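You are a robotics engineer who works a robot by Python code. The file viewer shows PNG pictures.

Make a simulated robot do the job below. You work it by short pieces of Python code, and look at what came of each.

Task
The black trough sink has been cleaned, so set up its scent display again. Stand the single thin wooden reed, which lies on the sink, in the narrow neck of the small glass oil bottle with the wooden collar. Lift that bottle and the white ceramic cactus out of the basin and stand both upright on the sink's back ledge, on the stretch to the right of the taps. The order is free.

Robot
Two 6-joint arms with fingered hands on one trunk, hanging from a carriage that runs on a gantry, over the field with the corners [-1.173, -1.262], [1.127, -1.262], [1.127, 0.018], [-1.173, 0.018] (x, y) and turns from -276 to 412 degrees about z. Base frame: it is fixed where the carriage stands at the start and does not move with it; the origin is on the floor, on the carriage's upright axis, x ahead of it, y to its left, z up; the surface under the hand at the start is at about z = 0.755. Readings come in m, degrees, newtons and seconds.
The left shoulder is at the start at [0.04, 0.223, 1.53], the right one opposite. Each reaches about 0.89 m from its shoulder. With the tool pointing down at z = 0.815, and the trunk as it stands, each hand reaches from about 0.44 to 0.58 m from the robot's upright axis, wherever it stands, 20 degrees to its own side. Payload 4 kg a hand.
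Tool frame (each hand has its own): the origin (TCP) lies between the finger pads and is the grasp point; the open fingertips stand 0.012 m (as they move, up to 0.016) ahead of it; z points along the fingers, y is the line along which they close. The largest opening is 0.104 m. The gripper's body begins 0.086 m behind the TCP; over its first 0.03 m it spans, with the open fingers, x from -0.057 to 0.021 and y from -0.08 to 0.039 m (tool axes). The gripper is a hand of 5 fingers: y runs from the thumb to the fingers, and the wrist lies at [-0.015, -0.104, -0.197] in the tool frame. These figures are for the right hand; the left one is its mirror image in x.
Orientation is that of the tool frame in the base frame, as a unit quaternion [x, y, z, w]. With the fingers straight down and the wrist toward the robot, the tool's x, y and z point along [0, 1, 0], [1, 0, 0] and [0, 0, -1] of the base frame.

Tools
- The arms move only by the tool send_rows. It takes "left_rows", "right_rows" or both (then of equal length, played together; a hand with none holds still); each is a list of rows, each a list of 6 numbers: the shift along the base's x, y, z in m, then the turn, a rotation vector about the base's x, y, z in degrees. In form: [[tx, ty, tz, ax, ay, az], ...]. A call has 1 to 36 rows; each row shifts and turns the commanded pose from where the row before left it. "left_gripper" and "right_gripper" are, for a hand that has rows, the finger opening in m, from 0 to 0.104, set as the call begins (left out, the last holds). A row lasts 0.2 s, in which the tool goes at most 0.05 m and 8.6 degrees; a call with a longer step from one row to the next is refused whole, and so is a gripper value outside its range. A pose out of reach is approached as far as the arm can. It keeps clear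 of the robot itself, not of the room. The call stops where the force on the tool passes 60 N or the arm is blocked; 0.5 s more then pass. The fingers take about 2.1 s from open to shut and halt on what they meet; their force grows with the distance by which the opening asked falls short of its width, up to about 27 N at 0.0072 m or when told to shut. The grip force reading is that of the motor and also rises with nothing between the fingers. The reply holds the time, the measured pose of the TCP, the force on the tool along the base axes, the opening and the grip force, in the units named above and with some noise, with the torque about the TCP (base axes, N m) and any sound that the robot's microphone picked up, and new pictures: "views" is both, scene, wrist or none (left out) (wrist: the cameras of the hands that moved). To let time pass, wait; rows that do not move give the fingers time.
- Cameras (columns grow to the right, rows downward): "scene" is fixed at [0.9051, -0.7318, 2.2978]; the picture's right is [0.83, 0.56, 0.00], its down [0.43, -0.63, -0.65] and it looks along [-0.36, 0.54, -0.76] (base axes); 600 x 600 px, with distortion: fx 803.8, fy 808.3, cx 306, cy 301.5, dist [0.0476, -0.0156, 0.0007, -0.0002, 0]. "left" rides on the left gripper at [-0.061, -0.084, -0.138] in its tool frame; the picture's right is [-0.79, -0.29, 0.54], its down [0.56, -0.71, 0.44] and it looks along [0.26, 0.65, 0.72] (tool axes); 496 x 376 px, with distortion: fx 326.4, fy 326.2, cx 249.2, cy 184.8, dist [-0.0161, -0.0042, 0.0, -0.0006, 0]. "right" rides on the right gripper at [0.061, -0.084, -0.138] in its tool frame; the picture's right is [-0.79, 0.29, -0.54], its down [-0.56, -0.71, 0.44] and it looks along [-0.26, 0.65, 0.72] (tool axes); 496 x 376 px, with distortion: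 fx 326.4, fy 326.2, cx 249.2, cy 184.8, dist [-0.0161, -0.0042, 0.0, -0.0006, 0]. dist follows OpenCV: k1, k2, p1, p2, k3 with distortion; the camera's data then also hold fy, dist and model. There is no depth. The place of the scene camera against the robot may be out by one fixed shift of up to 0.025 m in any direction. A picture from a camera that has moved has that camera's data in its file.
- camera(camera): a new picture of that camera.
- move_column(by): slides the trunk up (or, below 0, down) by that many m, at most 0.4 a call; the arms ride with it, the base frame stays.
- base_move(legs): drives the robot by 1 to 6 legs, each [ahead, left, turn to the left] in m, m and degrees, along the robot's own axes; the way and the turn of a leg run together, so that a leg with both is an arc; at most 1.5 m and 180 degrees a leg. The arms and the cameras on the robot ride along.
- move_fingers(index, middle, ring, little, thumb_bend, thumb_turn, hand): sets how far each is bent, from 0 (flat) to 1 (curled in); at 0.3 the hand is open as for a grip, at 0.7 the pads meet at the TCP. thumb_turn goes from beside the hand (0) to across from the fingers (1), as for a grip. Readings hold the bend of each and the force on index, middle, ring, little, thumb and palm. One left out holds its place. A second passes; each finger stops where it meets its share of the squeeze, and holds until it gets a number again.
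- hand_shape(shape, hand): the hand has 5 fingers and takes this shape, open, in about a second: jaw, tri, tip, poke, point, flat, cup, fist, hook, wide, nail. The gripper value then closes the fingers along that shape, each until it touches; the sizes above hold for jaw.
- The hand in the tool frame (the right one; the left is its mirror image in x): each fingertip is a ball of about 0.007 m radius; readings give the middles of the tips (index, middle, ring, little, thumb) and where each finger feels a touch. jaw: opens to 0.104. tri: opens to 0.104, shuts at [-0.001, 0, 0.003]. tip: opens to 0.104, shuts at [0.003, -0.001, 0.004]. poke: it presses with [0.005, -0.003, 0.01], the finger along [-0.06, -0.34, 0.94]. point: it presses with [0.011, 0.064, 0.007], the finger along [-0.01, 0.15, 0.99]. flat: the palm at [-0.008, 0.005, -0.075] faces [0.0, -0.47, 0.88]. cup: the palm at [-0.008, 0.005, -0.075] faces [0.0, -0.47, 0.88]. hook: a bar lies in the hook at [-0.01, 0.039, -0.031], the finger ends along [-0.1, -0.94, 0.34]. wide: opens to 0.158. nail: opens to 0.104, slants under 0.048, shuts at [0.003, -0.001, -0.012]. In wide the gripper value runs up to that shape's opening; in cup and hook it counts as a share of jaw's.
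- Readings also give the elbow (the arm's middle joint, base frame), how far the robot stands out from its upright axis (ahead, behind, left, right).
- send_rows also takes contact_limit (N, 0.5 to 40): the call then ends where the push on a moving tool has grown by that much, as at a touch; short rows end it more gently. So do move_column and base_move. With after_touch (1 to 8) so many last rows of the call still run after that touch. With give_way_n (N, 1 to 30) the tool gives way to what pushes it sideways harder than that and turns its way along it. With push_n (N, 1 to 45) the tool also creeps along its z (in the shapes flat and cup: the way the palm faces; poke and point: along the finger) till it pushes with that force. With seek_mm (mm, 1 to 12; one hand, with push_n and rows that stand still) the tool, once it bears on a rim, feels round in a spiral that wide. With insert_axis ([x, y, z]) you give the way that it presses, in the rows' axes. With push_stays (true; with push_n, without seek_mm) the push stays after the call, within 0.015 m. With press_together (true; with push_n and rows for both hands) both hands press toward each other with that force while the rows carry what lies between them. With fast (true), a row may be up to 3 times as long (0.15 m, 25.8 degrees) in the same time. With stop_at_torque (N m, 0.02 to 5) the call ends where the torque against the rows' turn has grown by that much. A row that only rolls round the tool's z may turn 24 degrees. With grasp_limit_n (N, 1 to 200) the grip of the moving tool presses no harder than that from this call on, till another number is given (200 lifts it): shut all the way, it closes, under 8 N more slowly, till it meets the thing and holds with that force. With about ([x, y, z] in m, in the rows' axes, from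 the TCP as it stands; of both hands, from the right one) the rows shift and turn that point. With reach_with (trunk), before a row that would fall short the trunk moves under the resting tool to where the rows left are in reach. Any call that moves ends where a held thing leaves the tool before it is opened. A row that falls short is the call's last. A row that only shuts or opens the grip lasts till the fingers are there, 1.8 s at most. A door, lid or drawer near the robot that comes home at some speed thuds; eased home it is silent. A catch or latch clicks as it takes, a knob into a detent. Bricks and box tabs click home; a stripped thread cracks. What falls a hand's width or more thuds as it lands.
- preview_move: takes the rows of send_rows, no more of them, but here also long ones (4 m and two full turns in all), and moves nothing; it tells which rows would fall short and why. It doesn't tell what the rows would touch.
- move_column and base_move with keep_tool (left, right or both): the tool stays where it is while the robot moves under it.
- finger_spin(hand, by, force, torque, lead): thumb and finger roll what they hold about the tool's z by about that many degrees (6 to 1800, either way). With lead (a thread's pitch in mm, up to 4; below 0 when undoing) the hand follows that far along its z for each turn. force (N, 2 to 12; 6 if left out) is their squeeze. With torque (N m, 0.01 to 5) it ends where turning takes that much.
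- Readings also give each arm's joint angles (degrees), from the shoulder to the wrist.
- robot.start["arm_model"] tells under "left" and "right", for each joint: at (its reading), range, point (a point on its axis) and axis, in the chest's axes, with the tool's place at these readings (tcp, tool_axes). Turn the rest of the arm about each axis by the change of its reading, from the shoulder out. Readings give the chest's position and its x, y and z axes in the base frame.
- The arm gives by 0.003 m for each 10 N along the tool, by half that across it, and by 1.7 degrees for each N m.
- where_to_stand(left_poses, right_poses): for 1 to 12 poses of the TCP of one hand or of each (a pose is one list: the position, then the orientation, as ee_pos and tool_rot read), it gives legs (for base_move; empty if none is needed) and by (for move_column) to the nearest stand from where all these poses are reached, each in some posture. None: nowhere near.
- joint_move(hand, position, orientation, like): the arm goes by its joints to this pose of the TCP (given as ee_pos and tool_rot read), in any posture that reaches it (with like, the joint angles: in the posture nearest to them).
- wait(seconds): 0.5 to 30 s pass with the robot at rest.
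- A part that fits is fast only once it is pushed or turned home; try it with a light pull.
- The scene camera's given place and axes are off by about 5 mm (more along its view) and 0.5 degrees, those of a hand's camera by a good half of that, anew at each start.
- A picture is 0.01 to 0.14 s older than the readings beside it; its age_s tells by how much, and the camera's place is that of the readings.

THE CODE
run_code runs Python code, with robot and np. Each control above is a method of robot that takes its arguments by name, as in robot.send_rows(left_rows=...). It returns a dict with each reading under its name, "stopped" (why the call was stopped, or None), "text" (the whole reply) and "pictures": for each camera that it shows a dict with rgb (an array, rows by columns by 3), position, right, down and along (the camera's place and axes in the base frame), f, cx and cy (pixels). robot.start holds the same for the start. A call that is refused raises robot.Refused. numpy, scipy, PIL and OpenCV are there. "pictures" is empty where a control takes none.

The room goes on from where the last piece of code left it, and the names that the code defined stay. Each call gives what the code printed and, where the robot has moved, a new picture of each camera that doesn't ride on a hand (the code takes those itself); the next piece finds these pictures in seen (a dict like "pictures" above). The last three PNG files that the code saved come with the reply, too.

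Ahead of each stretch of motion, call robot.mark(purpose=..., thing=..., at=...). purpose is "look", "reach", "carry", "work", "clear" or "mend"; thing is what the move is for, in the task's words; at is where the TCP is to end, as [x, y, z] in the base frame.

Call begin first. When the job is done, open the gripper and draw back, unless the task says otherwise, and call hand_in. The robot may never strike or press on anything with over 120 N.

Request:
begin()

```text
The code runs in /workdir/runs/start0.
time: 0.0
left_ee_pos: [0.2509, 0.2856, 1.0957]
left_tool_rot: [0.707, 0.707, -0.001, 0.0]
left_ft_force: [0.0, -0.8, 0.3]
left_wrist_torque: [0.02, 0.03, -0.03]
left_opening: 0.1035
left_grip_force: 0.1
left_shape: jaw
left_bend: [0.3, 0.3, 0.3, 0.3, 0.3, 0.98]
left_finger forces: [0.0, 0.0, 0.0, 0.0, 0.1, 0.0]
left_fingertips: [[-0.0107, 0.0573, 0.003], [0.0093, 0.0587, 0.0038], [0.0309, 0.0584, 0.0], [0.0549, 0.0549, -0.0179], [-0.0004, -0.0589, 0.002]]
left_joint angles: [-42.4, 8.5, 0.0, 143.8, 1.7, -64.3, 7.6]
left_elbow: [-0.1662, 0.2725, 1.2587]
right_ee_pos: [0.6159, 0.0923, 0.9809]
right_tool_rot: [0.707, 0.707, 0.0, -0.001]
right_ft_force: [-0.3, 0.2, -0.2]
right_wrist_torque: [-0.01, 0.03, -0.01]
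right_opening: 0.1037
right_grip_force: 0.1
right_shape: jaw
right_bend: [0.3, 0.3, 0.3, 0.3, 0.3, 0.98]
right_finger forces: [0.0, 0.0, 0.0, 0.1, 0.0, 0.0]
right_fingertips: [[0.0107, 0.0578, 0.0029], [-0.0098, 0.0595, 0.0044], [-0.0304, 0.0584, 0.0001], [-0.055, 0.0552, -0.0185], [-0.0007, -0.0596, 0.002]]
right_joint angles: [54.5, -23.2, 0.0, 5.7, 135.8, 32.6, -133.3]
right_elbow: [0.3131, -0.0886, 1.3721]
trunk travel left (down, up): [-0.703, 0.097]
robot x, y, heading: [0.0015, -0.001, 0.1]
stands out: [0.692, 0.235, 0.349, 0.296]
chest position: [-0.0009, -0.0006, 1.5305]
chest axes: [[1.0, 0.0, 0.0], [0.0, 1.0, 0.0], [0.0, 0.0, 1.0]]
at 0 s; pictures: scene
```

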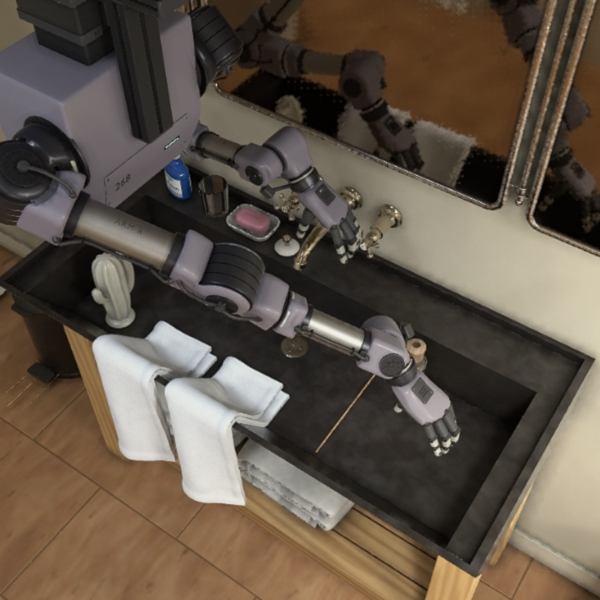

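```python
from PIL import Image
import cv2, json
print(robot.start.keys())
print(robot.start['arm_model'])
def save(p,name,s=2,crop=None):
    im=Image.fromarray(p['rgb'])
    if crop: im=im.crop(crop)
    im=im.resize((im.width*s,im.height*s),Image.LANCZOS); im.save(name)
S0=robot.start['pictures']['scene']
print({k:v for k,v in S0.items() if k!='rgb'})
L0=robot.camera(camera='left')['pictures']['left']
R0=robot.camera(camera='right')['pictures']['right']
print({k:v for k,v in R0.items() if k!='rgb'})
print({k:v for k,v in L0.items() if k!='rgb'})
save(S0,'s.png',2); save(L0,'l.png'); save(R0,'r.png')
```

```text
dict_keys(['stopped', 'text', 'time', 'left_ee_pos', 'left_tool_rot', 'left_ft_force', 'left_wrist_torque', 'left_opening', 'left_grip_force', 'left_shape', 'left_bend', 'left_finger forces', 'left_fingertips', 'left_joint angles', 'left_elbow', 'right_ee_pos', 'right_tool_rot', 'right_ft_force', 'right_wrist_torque', 'right_opening', 'right_grip_force', 'right_shape', 'right_bend', 'right_finger forces', 'right_fingertips', 'right_joint angles', 'right_elbow', 'trunk travel left (down, up)', 'robot x, y, heading', 'stands out', 'chest position', 'chest axes', 'pictures', 'arm_model'])
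{'left': {'at': [-42.44, 8.48, 0.0, 143.81, 1.71, -64.25, 7.61], 'range': [[-66.0, 170.0], [-23.0, 147.0], [0.0, 0.0], [2.0, 144.0], [-164.0, 164.0], [-115.0, 115.0], [-172.0, 172.0]], 'point': [[0.04, 0.1523, 0.0], [0.04, 0.223, 0.0], [-0.0289, 0.2382, -0.0753], [-0.1673, 0.2738, -0.2716], [-0.0649, 0.2646, -0.2823], [0.1463, 0.3016, -0.2372], [0.1795, 0.3016, -0.2811]], 'axis': [[0.0, -1.0, 0.0], [0.738, 0.0, -0.6748], [0.0, 0.0, 0.0], [-0.0995, -0.9891, -0.1089], [-0.9744, 0.1191, -0.1908], [-0.1055, -0.9912, -0.0797], [-0.6022, -0.0001, 0.7984]], 'slides': [False, False, False, False, False, False, False], 'tcp': [0.2509, 0.2867, -0.4344], 'tool_axes': [[-0.0002, 1.0, 0.0], [1.0, 0.0002, 0.0004], [0.0004, 0.0, -1.0]]}, 'right': {'at': [54.51, -23.2, 0.0, 5.71, 135.81, 32.63, -133.34], 'range': [[-66.0, 170.0], [-23.0, 147.0], [0.0, 0.0], [2.0, 144.0], [-164.0, 164.0], [-115.0, 115.0], [-172.0, 172.0]], 'point': [[0.04, -0.1524, 0.0], [0.04, -0.223, 0.0], [0.1173, -0.1823, -0.0551], [0.3151, -0.0874, -0.159], [0.3792, -0.0475, -0.2296], [0.5114, 0.0778, -0.3515], [0.5445, 0.0778, -0.3954]], 'axis': [[0.0, -1.0, 0.0], [-0.5806, 0.0, -0.8142], [0.0, 0.0, 0.0], [0.3208, -0.9191, -0.2287], [0.8024, 0.392, -0.4499], [-0.5808, 0.6863, -0.4378], [0.6018, -0.0001, -0.7986]], 'slides': [False, False, False, False, False, False, False], 'tcp': [0.6158, 0.0928, -0.5487], 'tool_axes': [[0.0001, 1.0, 0.0], [1.0, -0.0001, 0.0], [0.0, 0.0, -1.0]]}}
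{'position': array([ 0.9051, -0.7318,  2.2978]), 'right': array([0.8289, 0.5593, 0.    ]), 'down': array([ 0.4262, -0.6316, -0.6476]), 'along': array([-0.3622,  0.5368, -0.762 ]), 'f': 803.8, 'cx': 306.0, 'cy': 301.5, 'fy': 808.3, 'dist': array([ 0.0476, -0.0156,  0.0007, -0.0002,  0.    ]), 'model': 'radial', 'age_s': 0.079}
{'position': array([0.53 , 0.154, 1.119]), 'right': array([ 0.2889, -0.7881,  0.5436]), 'down': array([-0.7057, -0.5589, -0.4353]), 'along': array([ 0.6469, -0.2579, -0.7176]), 'f': 326.4, 'cx': 249.2, 'cy': 184.8, 'fy': 326.2, 'dist': array([-0.0161, -0.0042,  0.    , -0.0006,  0.    ]), 'model': 'radial', 'age_s': 0.025}
{'position': array([0.1672, 0.2246, 1.2328]), 'right': array([-0.2894, -0.7885, -0.5427]), 'down': array([-0.7063,  0.5585, -0.4349]), 'along': array([ 0.6461,  0.2574, -0.7186]), 'f': 326.4, 'cx': 249.2, 'cy': 184.8, 'fy': 326.2, 'dist': array([-0.0161, -0.0042,  0.    , -0.0006,  0.    ]), 'model': 'radial', 'age_s': 0.034}
at 1 s; pictures: s.png, l.png, r.png
```

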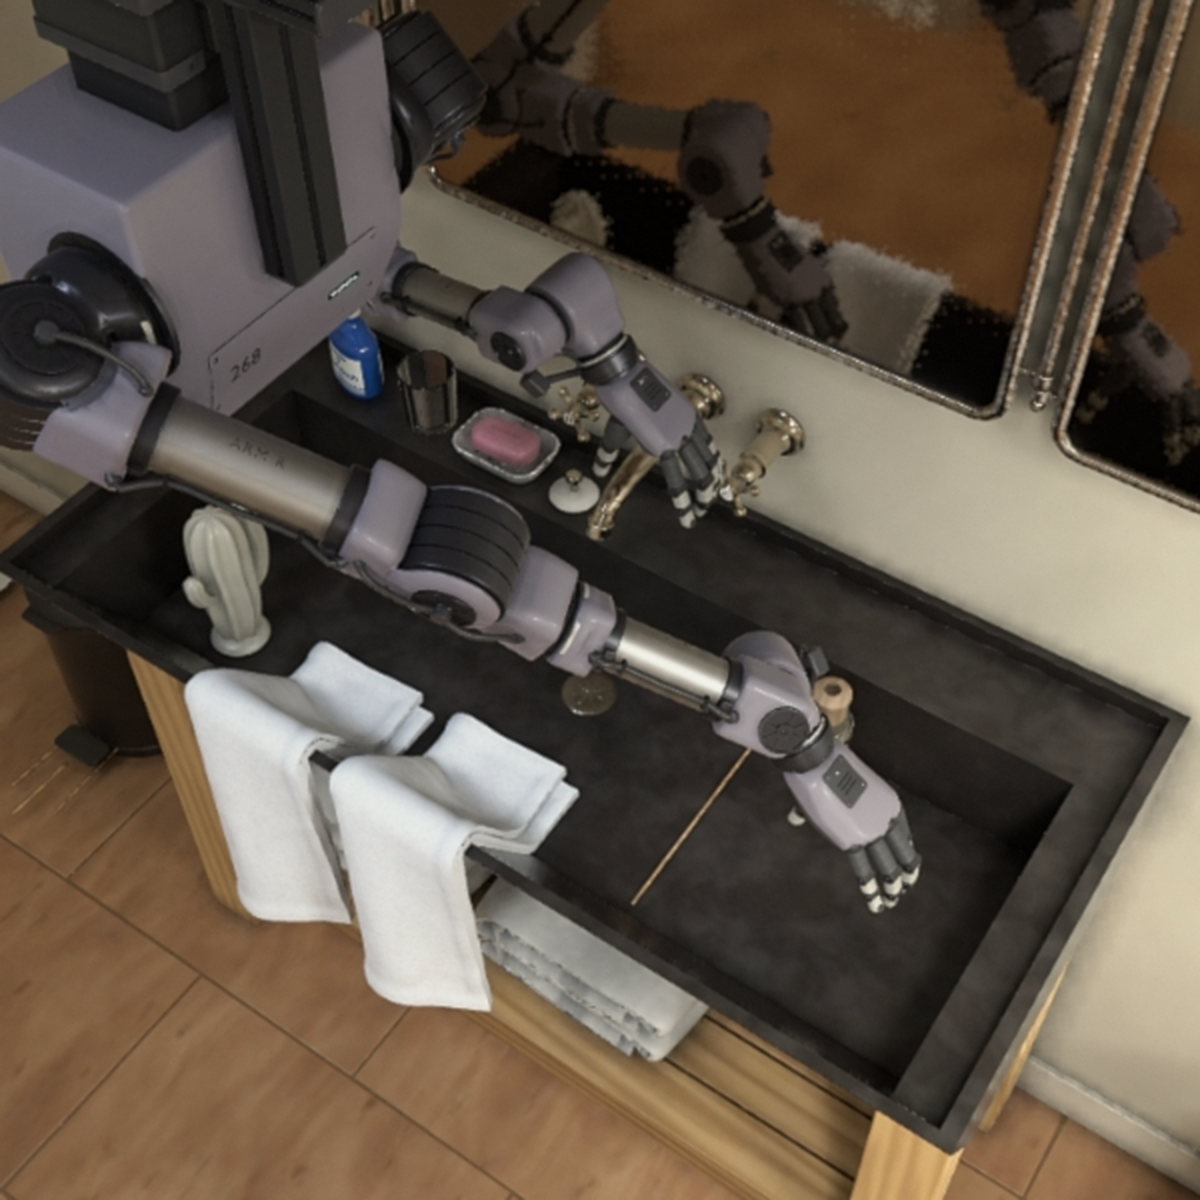

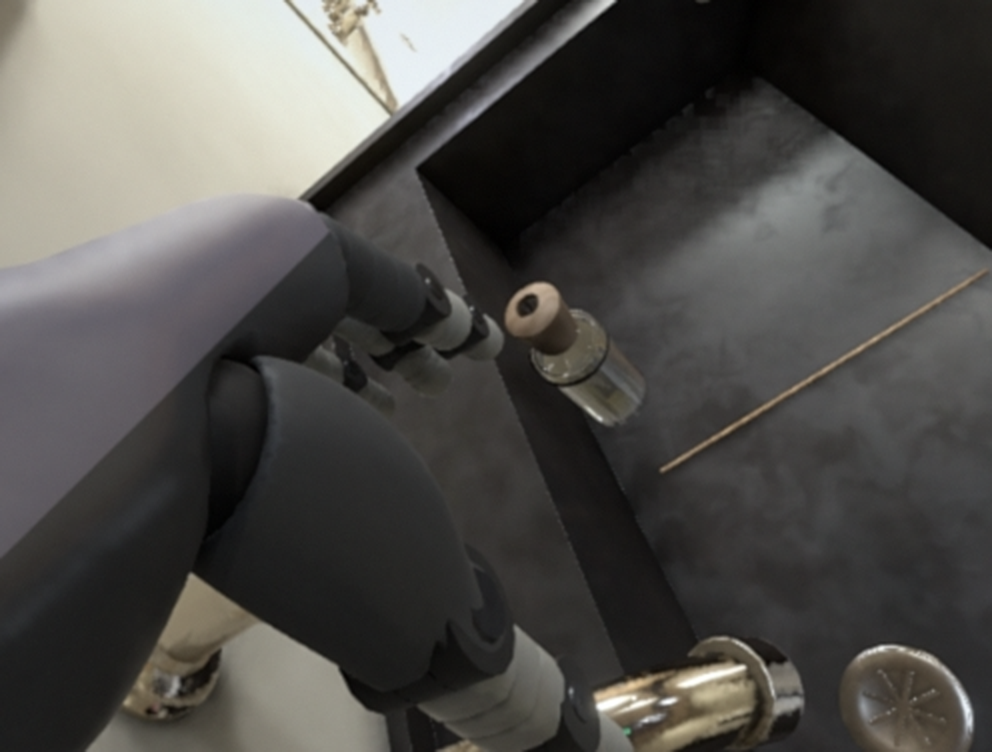

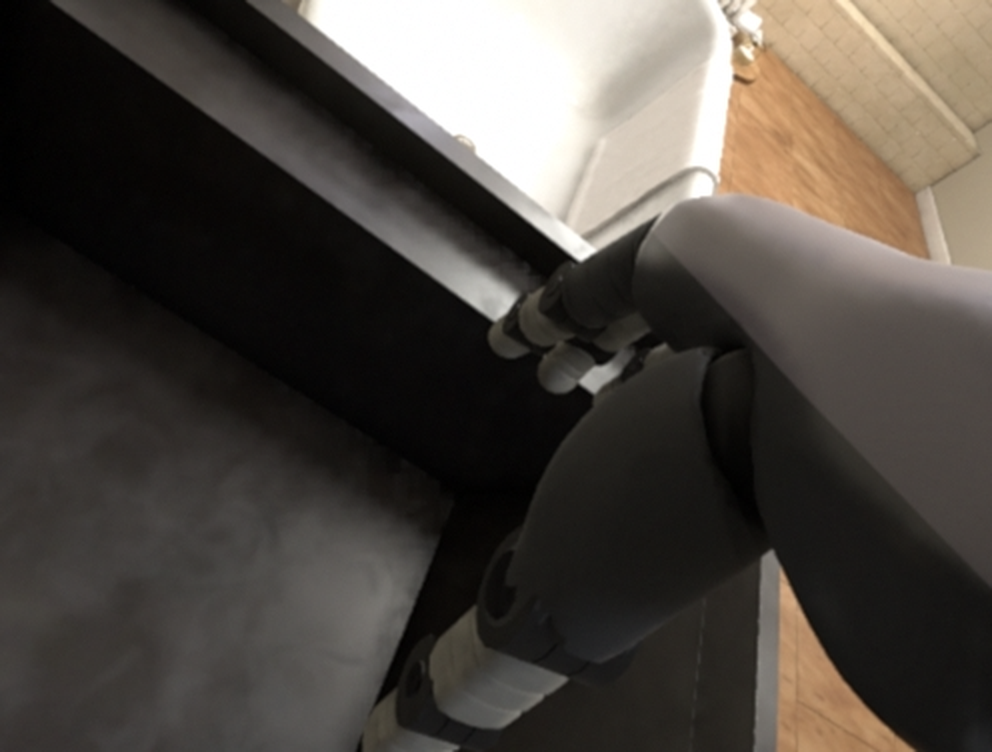

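```python
def K(p): return np.array([[p['f'],0,p['cx']],[0,p.get('fy',p['f']),p['cy']],[0,0,1.]])
def Rm(p): return np.array([p['right'],p['down'],p['along']])
def ray(p,u,v):
    n=cv2.undistortPoints(np.array([[[u,v]]],float),K(p),np.array(p['dist'],float))[0,0]
    d=Rm(p).T@np.array([n[0],n[1],1.]); return np.array(p['position'],float),d/np.linalg.norm(d)
def proj(p,X):
    X=np.atleast_2d(np.array(X,float)); c=(Rm(p)@(X-np.array(p['position'])).T).T
    return cv2.projectPoints(c,np.zeros(3),np.zeros(3),K(p),np.array(p['dist'],float))[0][:,0]
def onz(p,u,v,z):
    o,d=ray(p,u,v); return o+d*(z-o[2])/d[2]
def tri(*obs):
    A=np.zeros((3,3));b=np.zeros(3);rs=[]
    for p,u,v in obs:
        o,d=ray(p,u,v);M=np.eye(3)-np.outer(d,d);A+=M;b+=M@o;rs.append((o,M))
    X=np.linalg.solve(A,b); return X,[float(np.linalg.norm(M@(X-o))) for o,M in rs]
def zoom(p,name,box,s=6,gamma=1.0,grid=10):
    from PIL import ImageDraw
    a=p['rgb'].astype(float)/255
    a=(a**gamma*255).astype(np.uint8)
    im=Image.fromarray(a).crop(box); im=im.resize((im.width*s,im.height*s),Image.BICUBIC)
    d=ImageDraw.Draw(im)
    if grid:
        for x in range((box[0]//grid+1)*grid,box[2],grid):
            X=(x-box[0]+.5)*s; d.line([X,0,X,6],fill=(255,255,0)); d.text((X-8,7),str(x),fill=(255,255,0))
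        for y in range((box[1]//grid+1)*grid,box[3],grid):
            Y=(y-box[1]+.5)*s; d.line([0,Y,6,Y],fill=(255,255,0)); d.text((8,Y-5),str(y),fill=(255,255,0))
    im.save(name)
np.set_printoptions(precision=4,suppress=True)
zoom(S0,'a.png',(290,310,470,480),6,0.7)
zoom(L0,'b.png',(230,110,400,260),6,0.7)
zoom(S0,'c.png',(60,220,220,380),6,0.8)
print(tri((S0,316.3,451.5),(L0,494,135)))
print(tri((S0,416.5,345),(L0,264,152)))
print(tri((S0,294.5,347),(L0,453,354)))
```

```text
(array([0.4201, 0.0246, 0.733 ]), [0.0016710809073484346, 0.0016710809073484359])
(array([0.5077, 0.3   , 0.8895]), [0.006232788551364345, 0.006232788551364436])
(array([0.2065, 0.2475, 0.7092]), [0.002953390538110166, 0.0029533905381100823])
at 1 s; pictures: a.png, b.png, c.png
```

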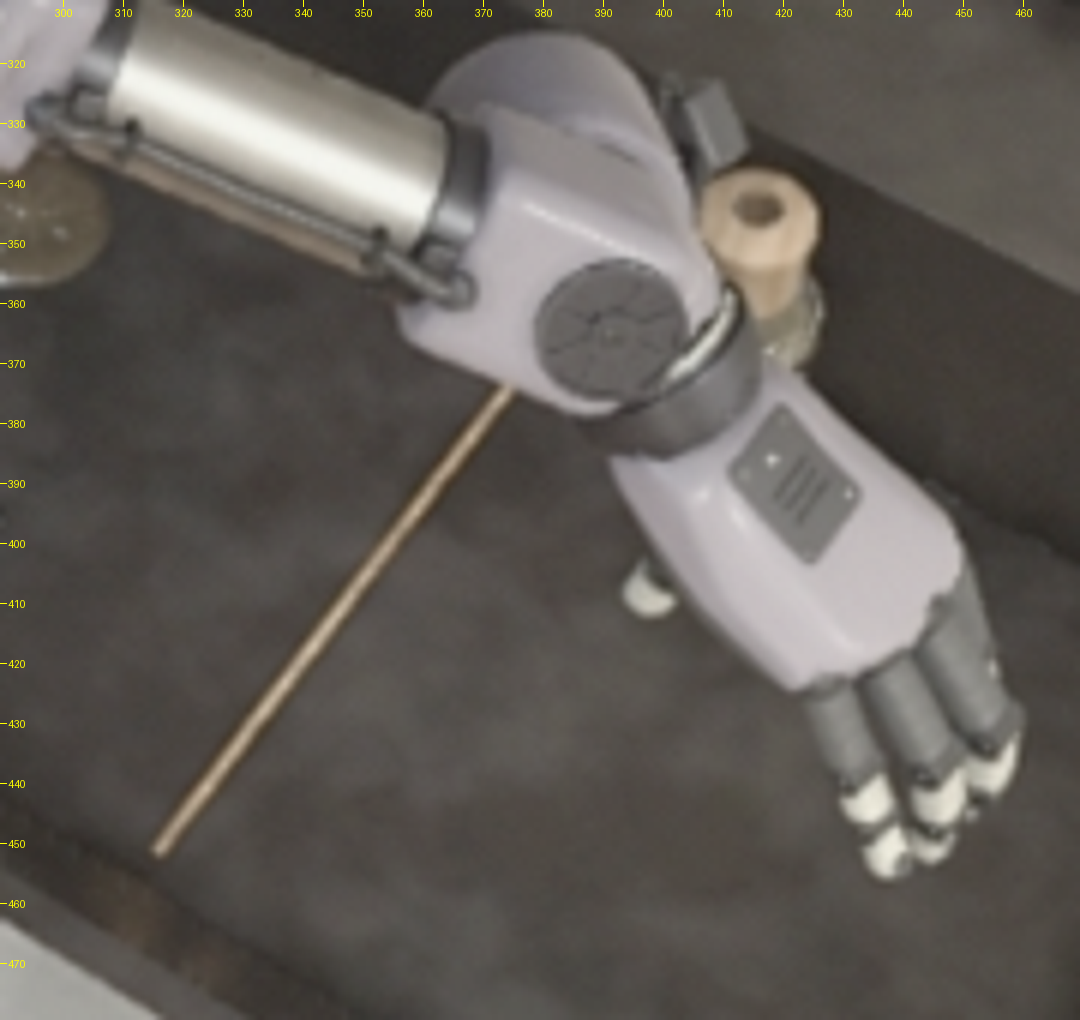

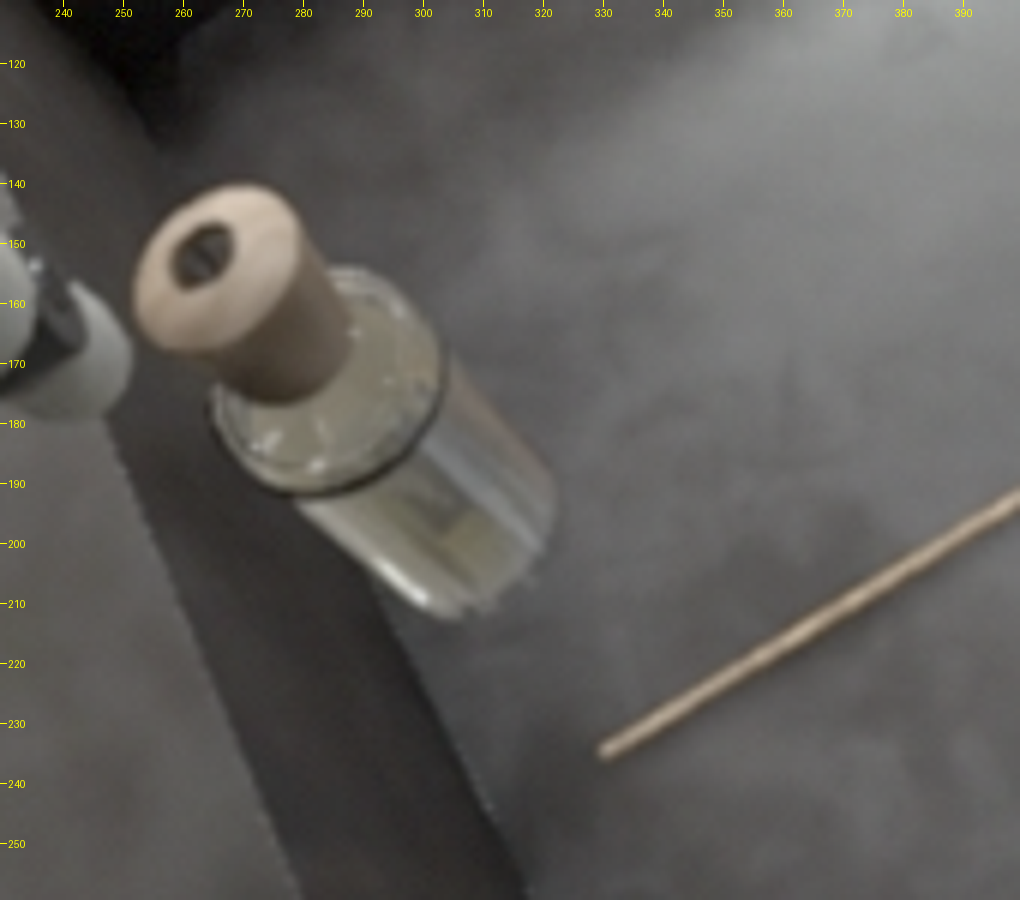

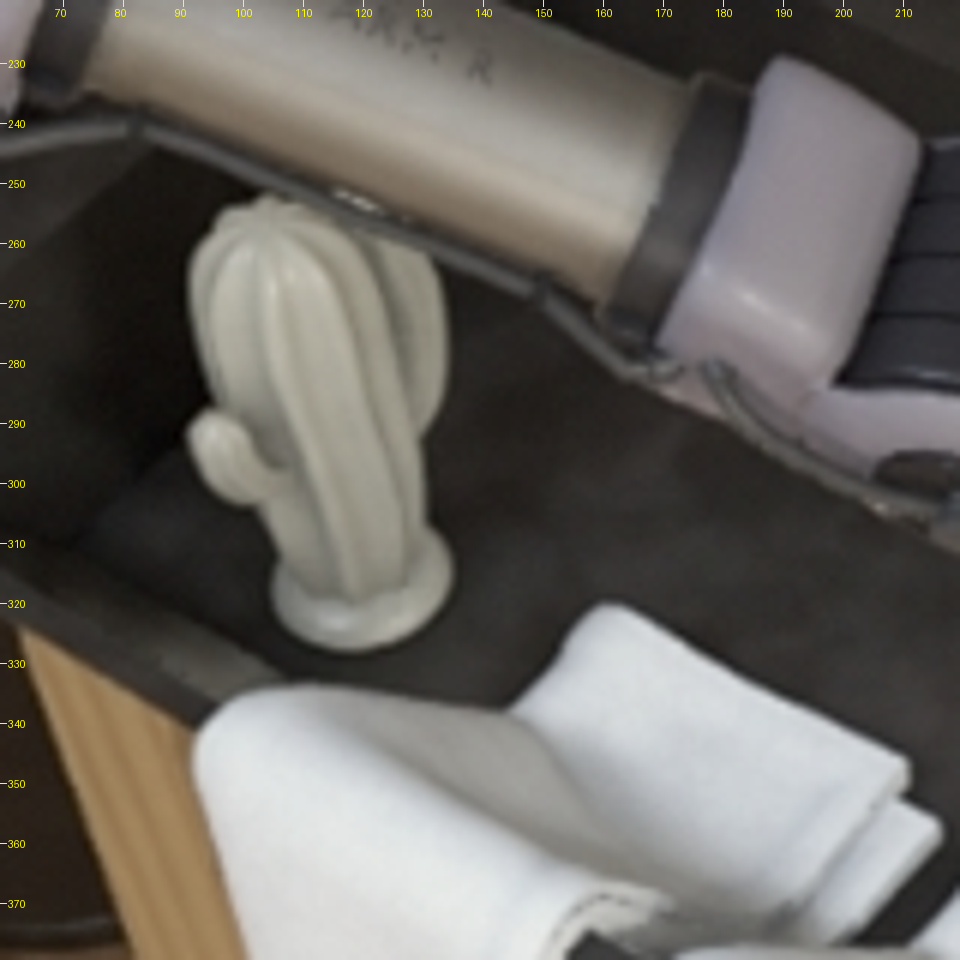

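```python
from scipy.spatial.transform import Rotation as Rot
from PIL import ImageDraw
st=robot.start
def tips(st,h):
    R=Rot.from_quat(st[h+'_tool_rot']).as_matrix()
    return np.array(st[h+'_ee_pos'])+np.array(st[h+'_fingertips'])@R.T
def zoomm(p,name,box,s=6,gamma=1.0,pts=None,grid=10,lines=None):
    zoom(p,name,box,s,gamma,grid)
    im=Image.open(name);d=ImageDraw.Draw(im)
    if pts is not None:
        for u,v in proj(p,pts):
            X=(u-box[0]+.5)*s;Y=(v-box[1]+.5)*s
            d.ellipse([X-3,Y-3,X+3,Y+3],outline=(255,0,0))
    if lines is not None:
        for ln in lines:
            uv=proj(p,ln); d.line([((u-box[0]+.5)*s,(v-box[1]+.5)*s) for u,v in uv],fill=(0,255,0))
    im.save(name)
print(proj(S0,tips(st,'right')),proj(S0,tips(st,'left')))
zoomm(S0,'a.png',(380,380,480,470),10,0.7,tips(st,'right'))
zoomm(S0,'b.png',(280,190,390,280),10,0.7,tips(st,'left'))
zoomm(L0,'c.png',(130,100,350,376),4,0.7,tips(st,'left'))
```

```text
[[450.1775 422.1545]
 [445.8679 430.7717]
 [440.5371 437.2038]
 [434.0127 440.7752]
 [393.6859 396.8661]] [[338.7681 248.5233]
 [344.4461 243.3483]
 [349.8662 235.9121]
 [354.8665 222.4588]
 [295.5912 223.2925]]
at 1 s; pictures: a.png, b.png, c.png
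```

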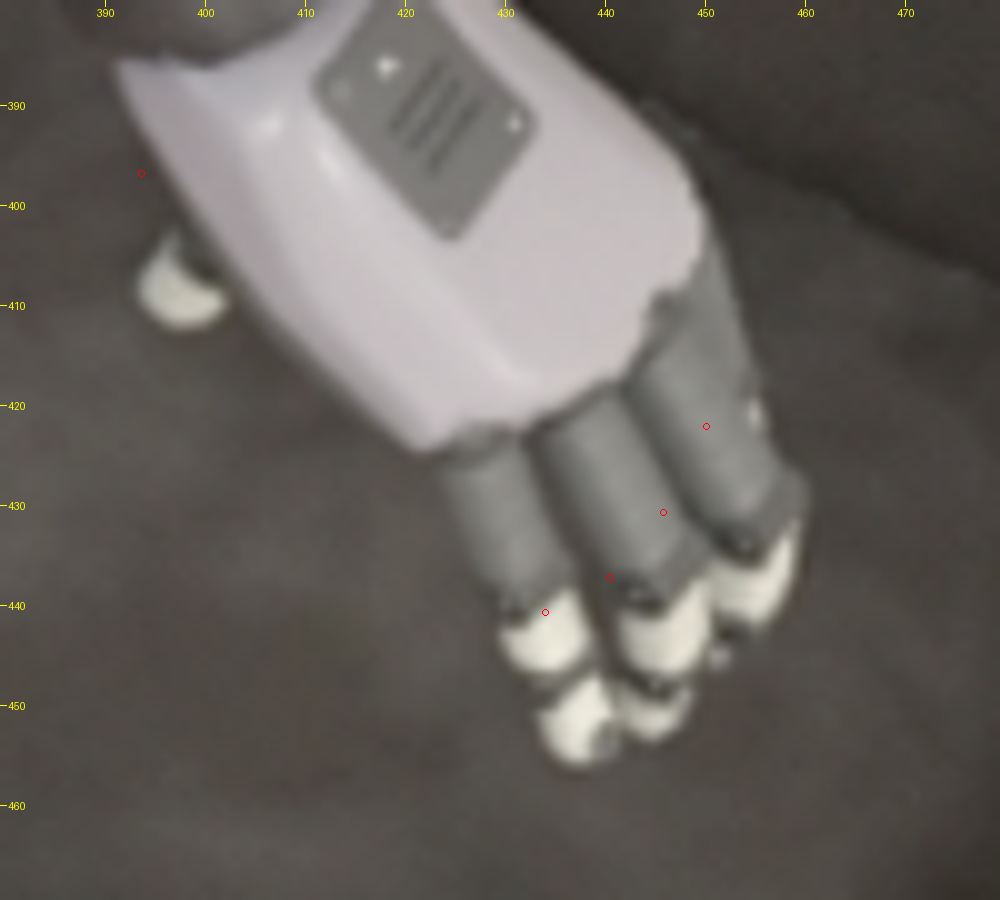

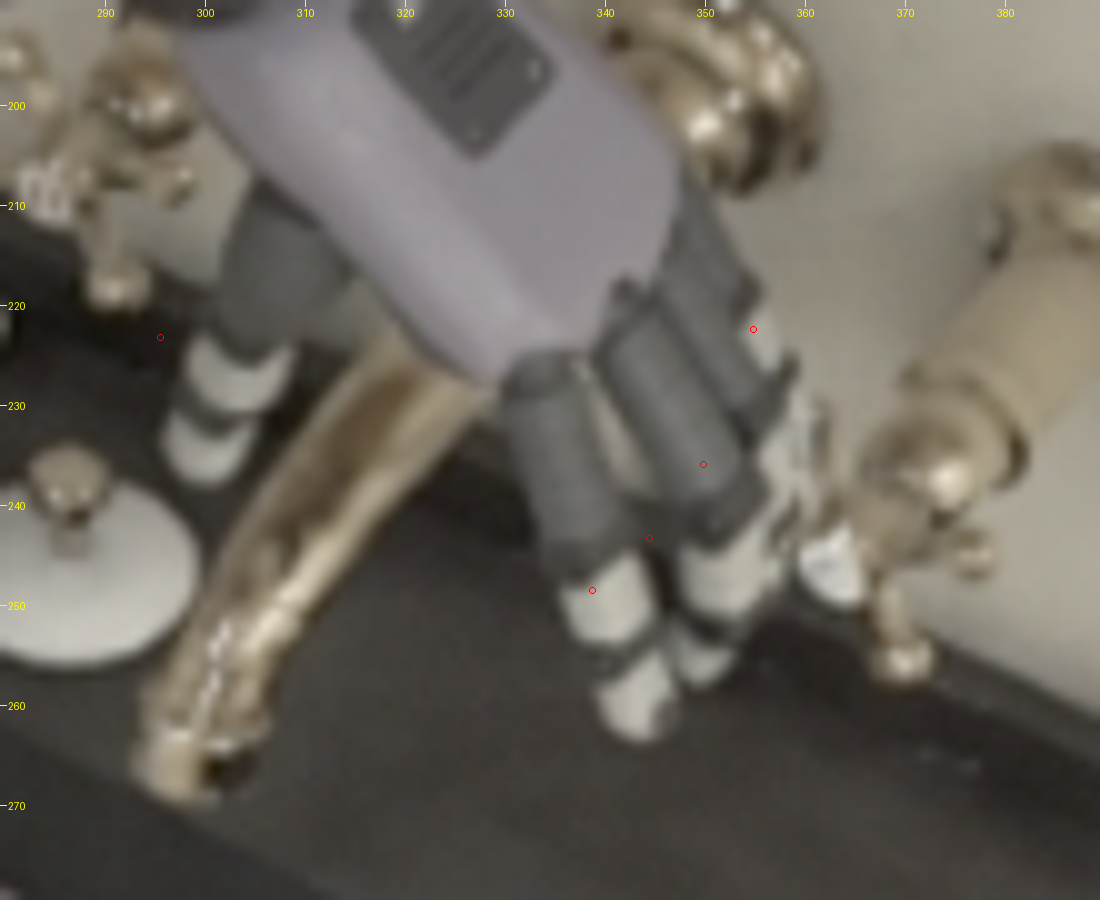

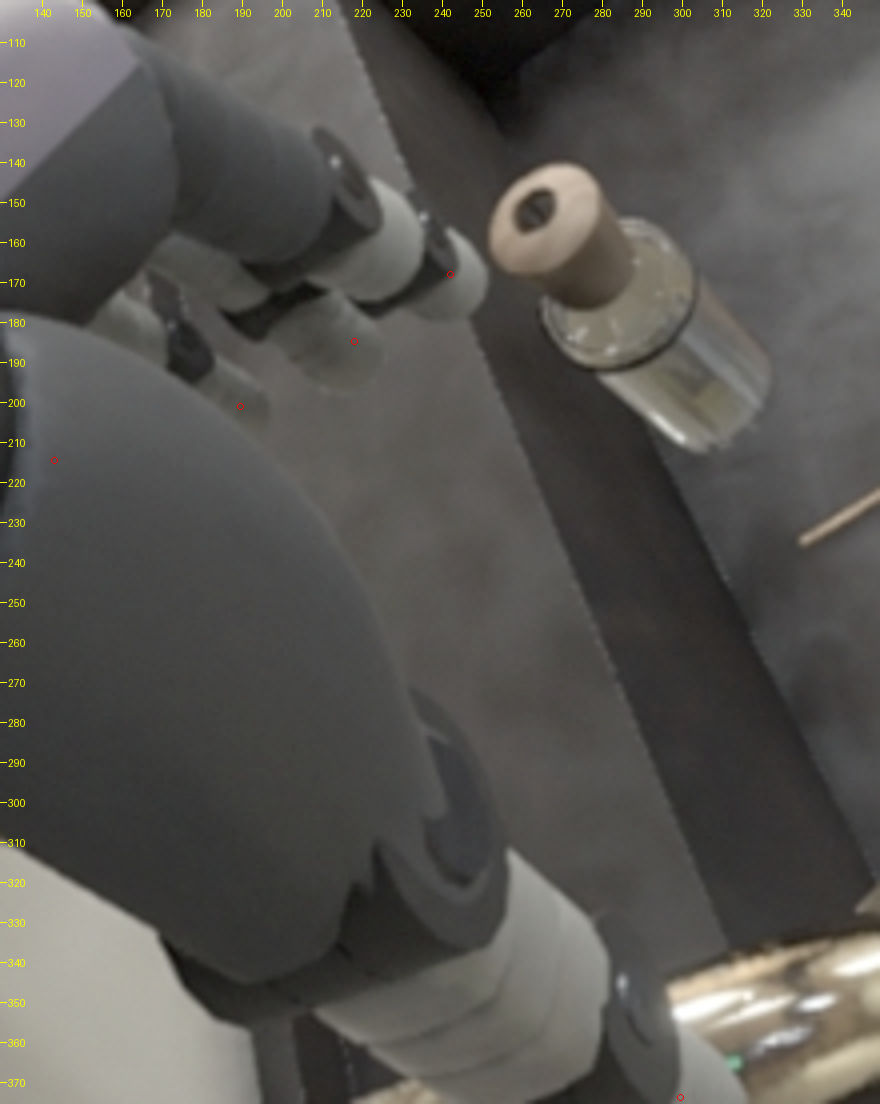

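```python
from scipy.optimize import least_squares
tr=tips(st,'right');tl=tips(st,'left')
cal=[(tr[4],(397.5,408)),(tr[3],(437.3,451.8)),(tr[2],(444.6,449.3)),(tl[0],(343.2,259.8)),(tl[4],(300,233.8)),(tl[1],(349.3,254.3))]
def adj(p,x):
    q=dict(p); q['position']=np.array(p['position'])+x[:3]; R=Rot.from_rotvec(x[3:6]).as_matrix()
    for k in('right','down','along'): q[k]=R@np.array(p[k])
    return q
def res(x):
    q=adj(S0,x); r=[(proj(q,X)[0]-np.array(uv))/0.7 for X,uv in cal]
    return np.concatenate(r+[x[:3]/0.014,x[3:]/0.006])
xs=least_squares(res,np.zeros(6)).x; print(xs,res(xs))
S=adj(S0,xs)
print('reed end',tri((S,316,451.5),(L0,494,135)))
print('bottle top',tri((S,415.8,344),(L0,263.2,152.2)))
print('drain',tri((S,294.5,347),(L0,453,354)))
print('ledge inner corner',tri((S,536,392),(L0,208,84.5)))
zoom(S0,'a.png',(380,280,600,600),4,0.55,20)
zoom(L0,'b.png',(130,0,496,376),3,0.55,20)
zoom(R0,'c.png',(0,0,496,376),2,0.5,20)
```

```text
[-0.0075  0.0031  0.014   0.004   0.0023  0.0046] [ 0.0961  0.0012  0.6968  0.8804 -0.4624 -0.7795 -0.0364 -0.4866  0.2914
  0.2818 -0.6621 -0.0262 -0.5388  0.2235  1.0008  0.6683  0.3871  0.7722]
reed end (array([0.4076, 0.0316, 0.7542]), [0.000742355850512586, 0.0007423558505126352])
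bottle top (array([0.4896, 0.3004, 0.9119]), [0.0014056754239793027, 0.001405675423979313])
drain (array([0.2014, 0.2439, 0.748 ]), [9.19424445160508e-05, 9.194244451605734e-05])
ledge inner corner (array([0.7556, 0.3446, 0.8946]), [0.0012647987733951053, 0.0012647987733951256])
at 1 s; pictures: a.png, b.png, c.png
```

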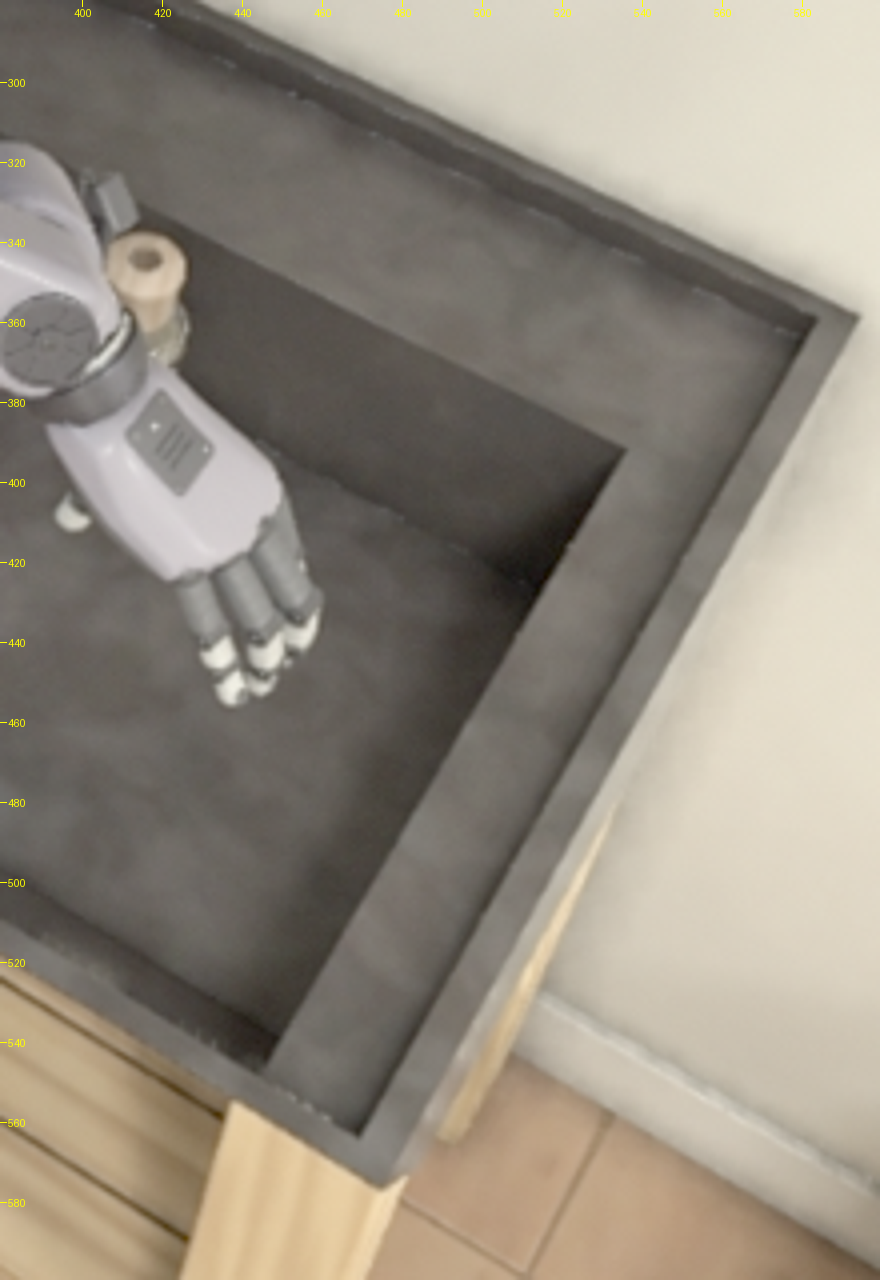

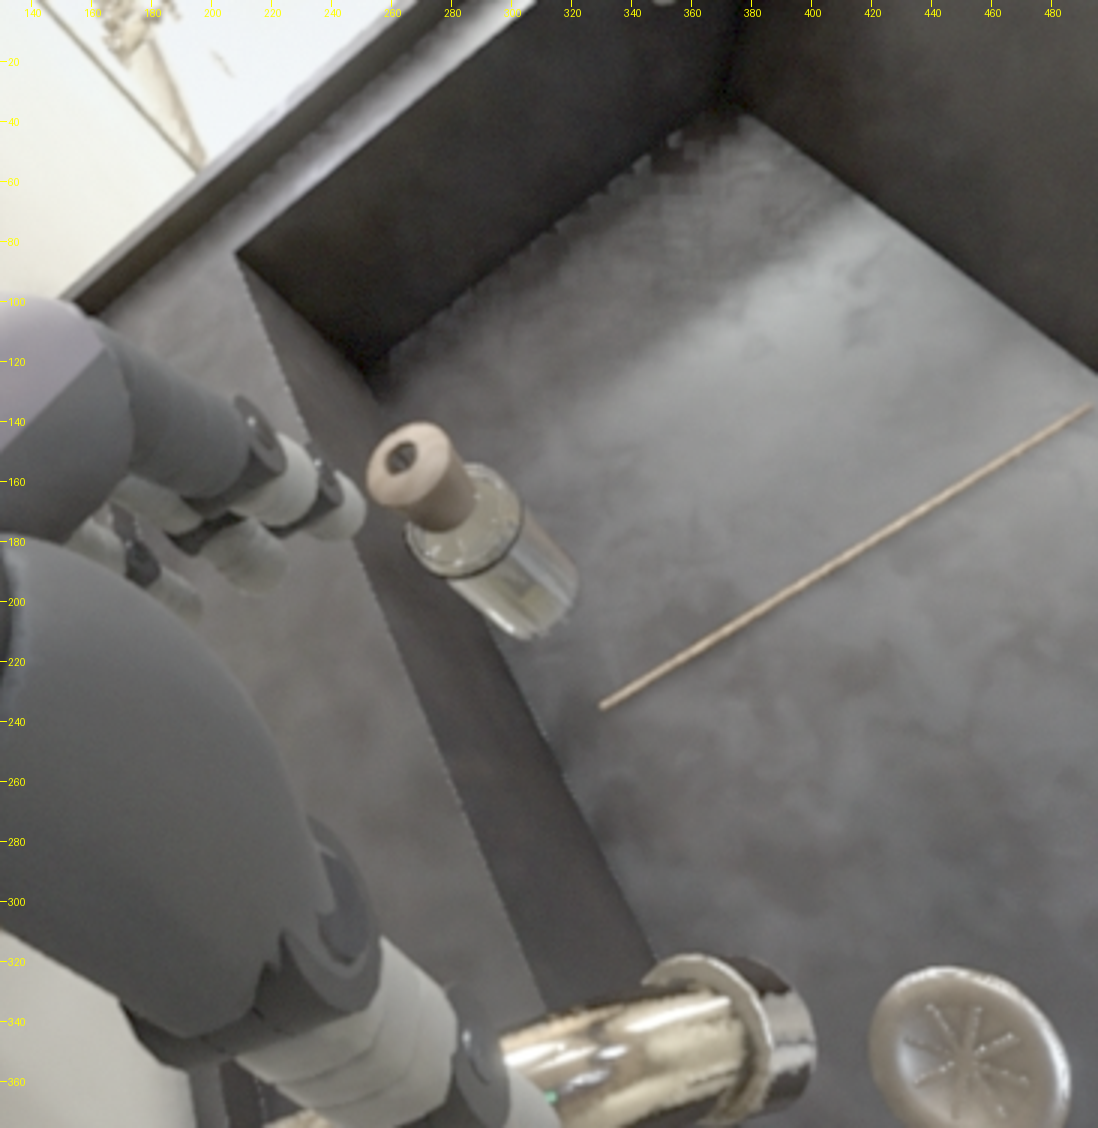

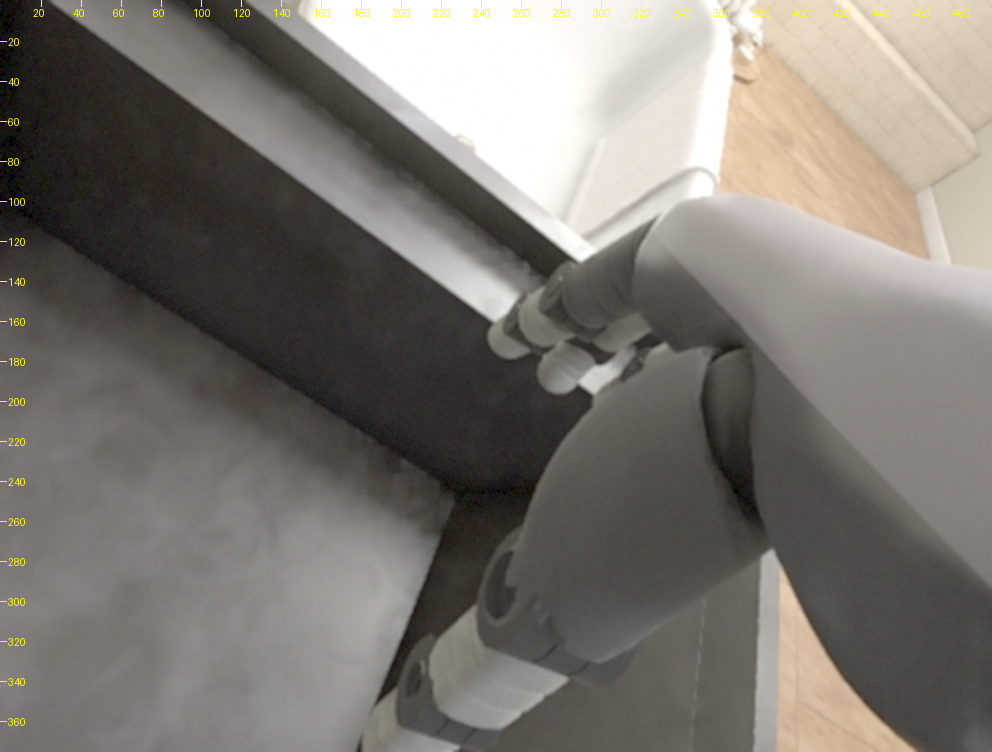

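```python
zf=0.755
print('floor corner fr', tri((L0,373,35),(R0,226,246)))
print('L floor corners',onz(L0,373,35,zf),onz(L0,254,123,zf),onz(L0,495,124,zf),onz(L0,348,320,zf), onz(L0,315,250,zf))
print('R floor',onz(R0,226,246,zf),onz(R0,10,105,zf),onz(R0,182,370,zf))
print('reed',onz(L0,494,135,zf+.002),onz(L0,330,234.7,zf+.002),onz(S,316,451.5,zf+.002),onz(S,375,374,zf+.002))
for z in (0.885,0.895,0.905):
    print(z,'ledge',onz(L0,208,84.5,z),onz(L0,310,335,z),onz(S,536,392,z),onz(S,420,335,z),onz(S,446,546,z),onz(R0,245,159,z),onz(R0,30,5,z))
for z in (0.895,0.915,):
    print(z,'rim',onz(S,594,359,z),onz(S,583,359,z),onz(S,475,576,z),onz(S,469,563,z),onz(S,0,283,z),onz(S,380,519,z),onz(S,380,510,z))
print('ledge back',onz(S,580,364,.895),onz(S,452,303,.895))
print('cactus base',onz(S,120,316,zf+.005))
print('bottle base',onz(L0,305,195,zf))
print('spout',tri((S,299,266),(L0,388,345)))
for z in (0.95,1.0,1.05): print(z,onz(S,364,247,z),onz(S,389,215,z),onz(S,377,248,z))
print('soap stuff',onz(S,286,248,.9),onz(S,253,226,.9))
zoom(S0,'a.png',(0,130,420,520),3,0.6,20)
```

```text
floor corner fr (array([0.7526, 0.0176, 0.741 ]), [0.001879963728774855, 0.001879963728774809])
L floor corners [0.7354 0.0255 0.755 ] [0.7426 0.3284 0.755 ] [0.4213 0.0201 0.755 ] [0.2856 0.3368 0.755 ] [0.4002 0.3342 0.755 ]
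R floor [0.7445 0.0207 0.755 ] [0.7484 0.3207 0.755 ] [0.5921 0.0143 0.755 ]
reed [0.4067 0.0332 0.757 ] [0.4083 0.3009 0.757 ] [0.4079 0.0297 0.757 ] [0.4082 0.2801 0.757 ]
0.885 ledge [0.7739 0.3493 0.885 ] [0.2575 0.3499 0.885 ] [0.7545 0.3503 0.885 ] [0.4769 0.3461 0.885 ] [ 0.7559 -0.0604  0.885 ] [0.767 0.085 0.885] [0.7641 0.3178 0.885 ]
0.895 ledge [0.7564 0.3457 0.895 ] [0.2549 0.3463 0.895 ] [0.7555 0.3427 0.895 ] [0.4799 0.3386 0.895 ] [ 0.7569 -0.065   0.895 ] [0.7569 0.0879 0.895 ] [0.7541 0.3108 0.895 ]
0.905 ledge [0.739  0.3421 0.905 ] [0.2523 0.3427 0.905 ] [0.7565 0.3352 0.905 ] [0.4828 0.331  0.905 ] [ 0.7579 -0.0697  0.905 ] [0.7467 0.0909 0.905 ] [0.7441 0.3038 0.905 ]
0.895 rim [0.8237 0.4938 0.895 ] [0.8042 0.4804 0.895 ] [ 0.8253 -0.0851  0.895 ] [ 0.8058 -0.0698  0.895 ] [-0.4135 -0.0823  0.895 ] [ 0.6303 -0.0884  0.895 ] [ 0.621  -0.0729  0.895 ]
0.915 rim [0.8248 0.4765 0.915 ] [0.8055 0.4633 0.915 ] [ 0.8263 -0.0942  0.915 ] [ 0.8071 -0.0791  0.915 ] [-0.395  -0.0914  0.915 ] [ 0.634  -0.0975  0.915 ] [ 0.6249 -0.0822  0.915 ]
ledge back [0.8039 0.464  0.895 ] [0.4953 0.4626 0.895 ]
cactus base [-0.2089  0.0707  0.76  ]
bottle base [0.4999 0.3057 0.755 ]
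spout (array([0.2008, 0.2627, 1.0175]), [0.00262741513547372, 0.002627415135473687])
0.95 [0.2583 0.4541 0.95  ] [0.2517 0.5817 0.95  ] [0.2854 0.4686 0.95  ]
1.0 [0.2818 0.4106 1.    ] [0.2754 0.5336 1.    ] [0.3079 0.4246 1.    ]
1.05 [0.3052 0.3672 1.05  ] [0.2991 0.4855 1.05  ] [0.3304 0.3806 1.05  ]
soap stuff [0.0785 0.3868 0.9   ] [-0.0342  0.4028  0.9   ]
at 1 s; pictures: a.png
```

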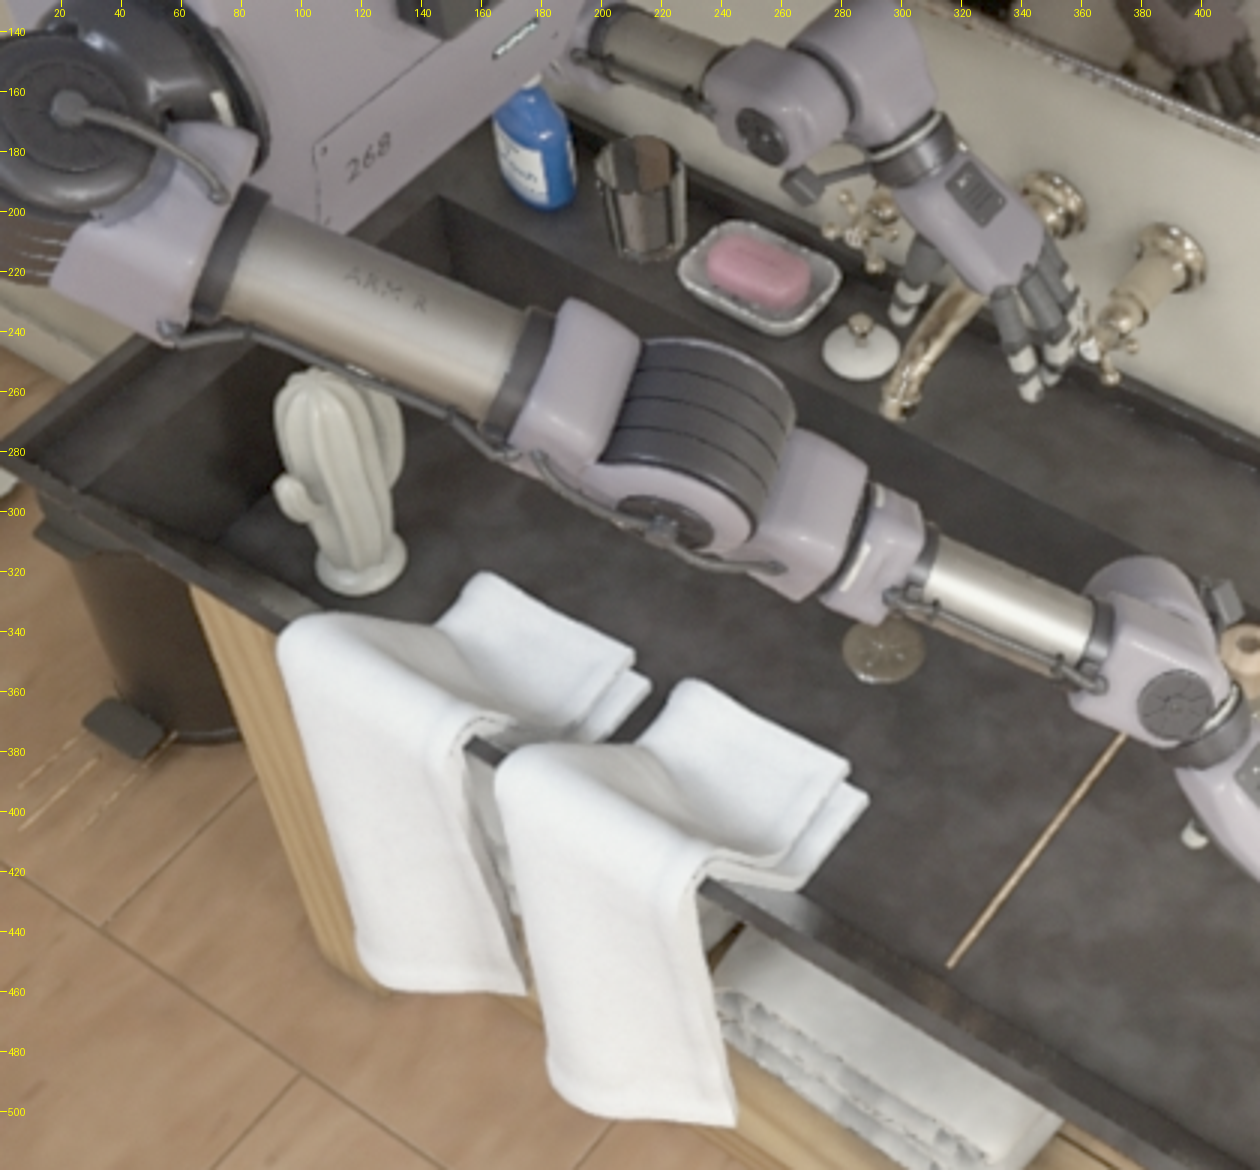

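```python
AM=st['arm_model']
def rodr(a,t):
    Kx=np.array([[0,-a[2],a[1]],[a[2],0,-a[0]],[-a[1],a[0],0]]);return np.eye(3)+np.sin(t)*Kx+(1-np.cos(t))*Kx@Kx
JI=[0,1,3,4,5,6]
MOD={}
for h in AM:
    m=AM[h]; MOD[h]=dict(at=np.array(m['at'])[JI],rng=np.array(m['range'])[JI],pt=np.array(m['point'])[JI],ax=np.array([np.array(m['axis'][i])/np.linalg.norm(m['axis'][i]) for i in JI]),tcp=np.array(m['tcp']),R=Rot.from_matrix(np.array(m['tool_axes']).T).as_matrix())
def fk(h,q):
    m=MOD[h];R=np.eye(3);t=np.zeros(3);P=[]
    for i in range(6):
        P.append(R@m['pt'][i]+t)
        Ri=rodr(m['ax'][i],np.radians(q[i]-m['at'][i])); t=R@(m['pt'][i]-Ri@m['pt'][i])+t; R=R@Ri
    return R@m['tcp']+t,R@m['R'],np.array(P)
def Rz(d): return rodr(np.array([0,0,1.]),np.radians(d))
def Rx(d): return rodr(np.array([1,0,0.]),np.radians(d))
def Ry(d): return rodr(np.array([0,1,0.]),np.radians(d))
RD=np.array([[0,1,0],[1,0,0],[0,0,-1.]]).T
def ik(h,p,R,stand,q0):
    x,y,hd,zc=stand; B=Rz(hd); pc=B.T@(np.array(p)-np.array([x,y,zc])); Rc=B.T@R; m=MOD[h]
    def f(q):
        a,b,_=fk(h,q); return np.concatenate([(a-pc),0.2*Rot.from_matrix(b@Rc.T).as_rotvec()])
    lo,hi=m['rng'][:,0],m['rng'][:,1]
    s=least_squares(f,np.clip(q0,lo+.01,hi-.01),bounds=(lo,hi),x_scale=50,max_nfev=60)
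    P=fk(h,s.x)[2]@B.T+np.array([x,y,zc])
    return s.x,np.linalg.norm(s.fun),P
def ikall(h,p,R,stand):
    out=[]
    for j5 in(-120,0,120):
        for j6 in(-50,50):
            for j7 in (-120,0,120):
                q,e,P=ik(h,p,R,stand,np.array([10,10,80,j5,j6,j7.]))
                if e<.002 and not any(np.abs(q-o[0]).max()<3 for o in out): out.append((q,P))
    return out
for h in MOD:
    print(h,fk(h,np.zeros(6)))
stand0=(0,0,0,1.53)
for nm,h,p,R in [('Lpick','left',(.495,.303,.885),RD),('Lpick30','left',(.495,.303,.885),Rz(30)@RD),('Lplace','left',(.62,.40,1.03),Rz(45)@RD)]:
    for q,P in ikall(h,p,R,stand0): print(nm,q.round(),P[2],P[4])
```

```text
Traceback (most recent call last):
  File "code6", line 32
    q,e,P=ik(h,p,R,stand,np.array([10,10,80,j5,j6,j7.]))
                                                     ^
SyntaxError: invalid syntax
at 1 s; pictures: none, as the robot has not moved
```

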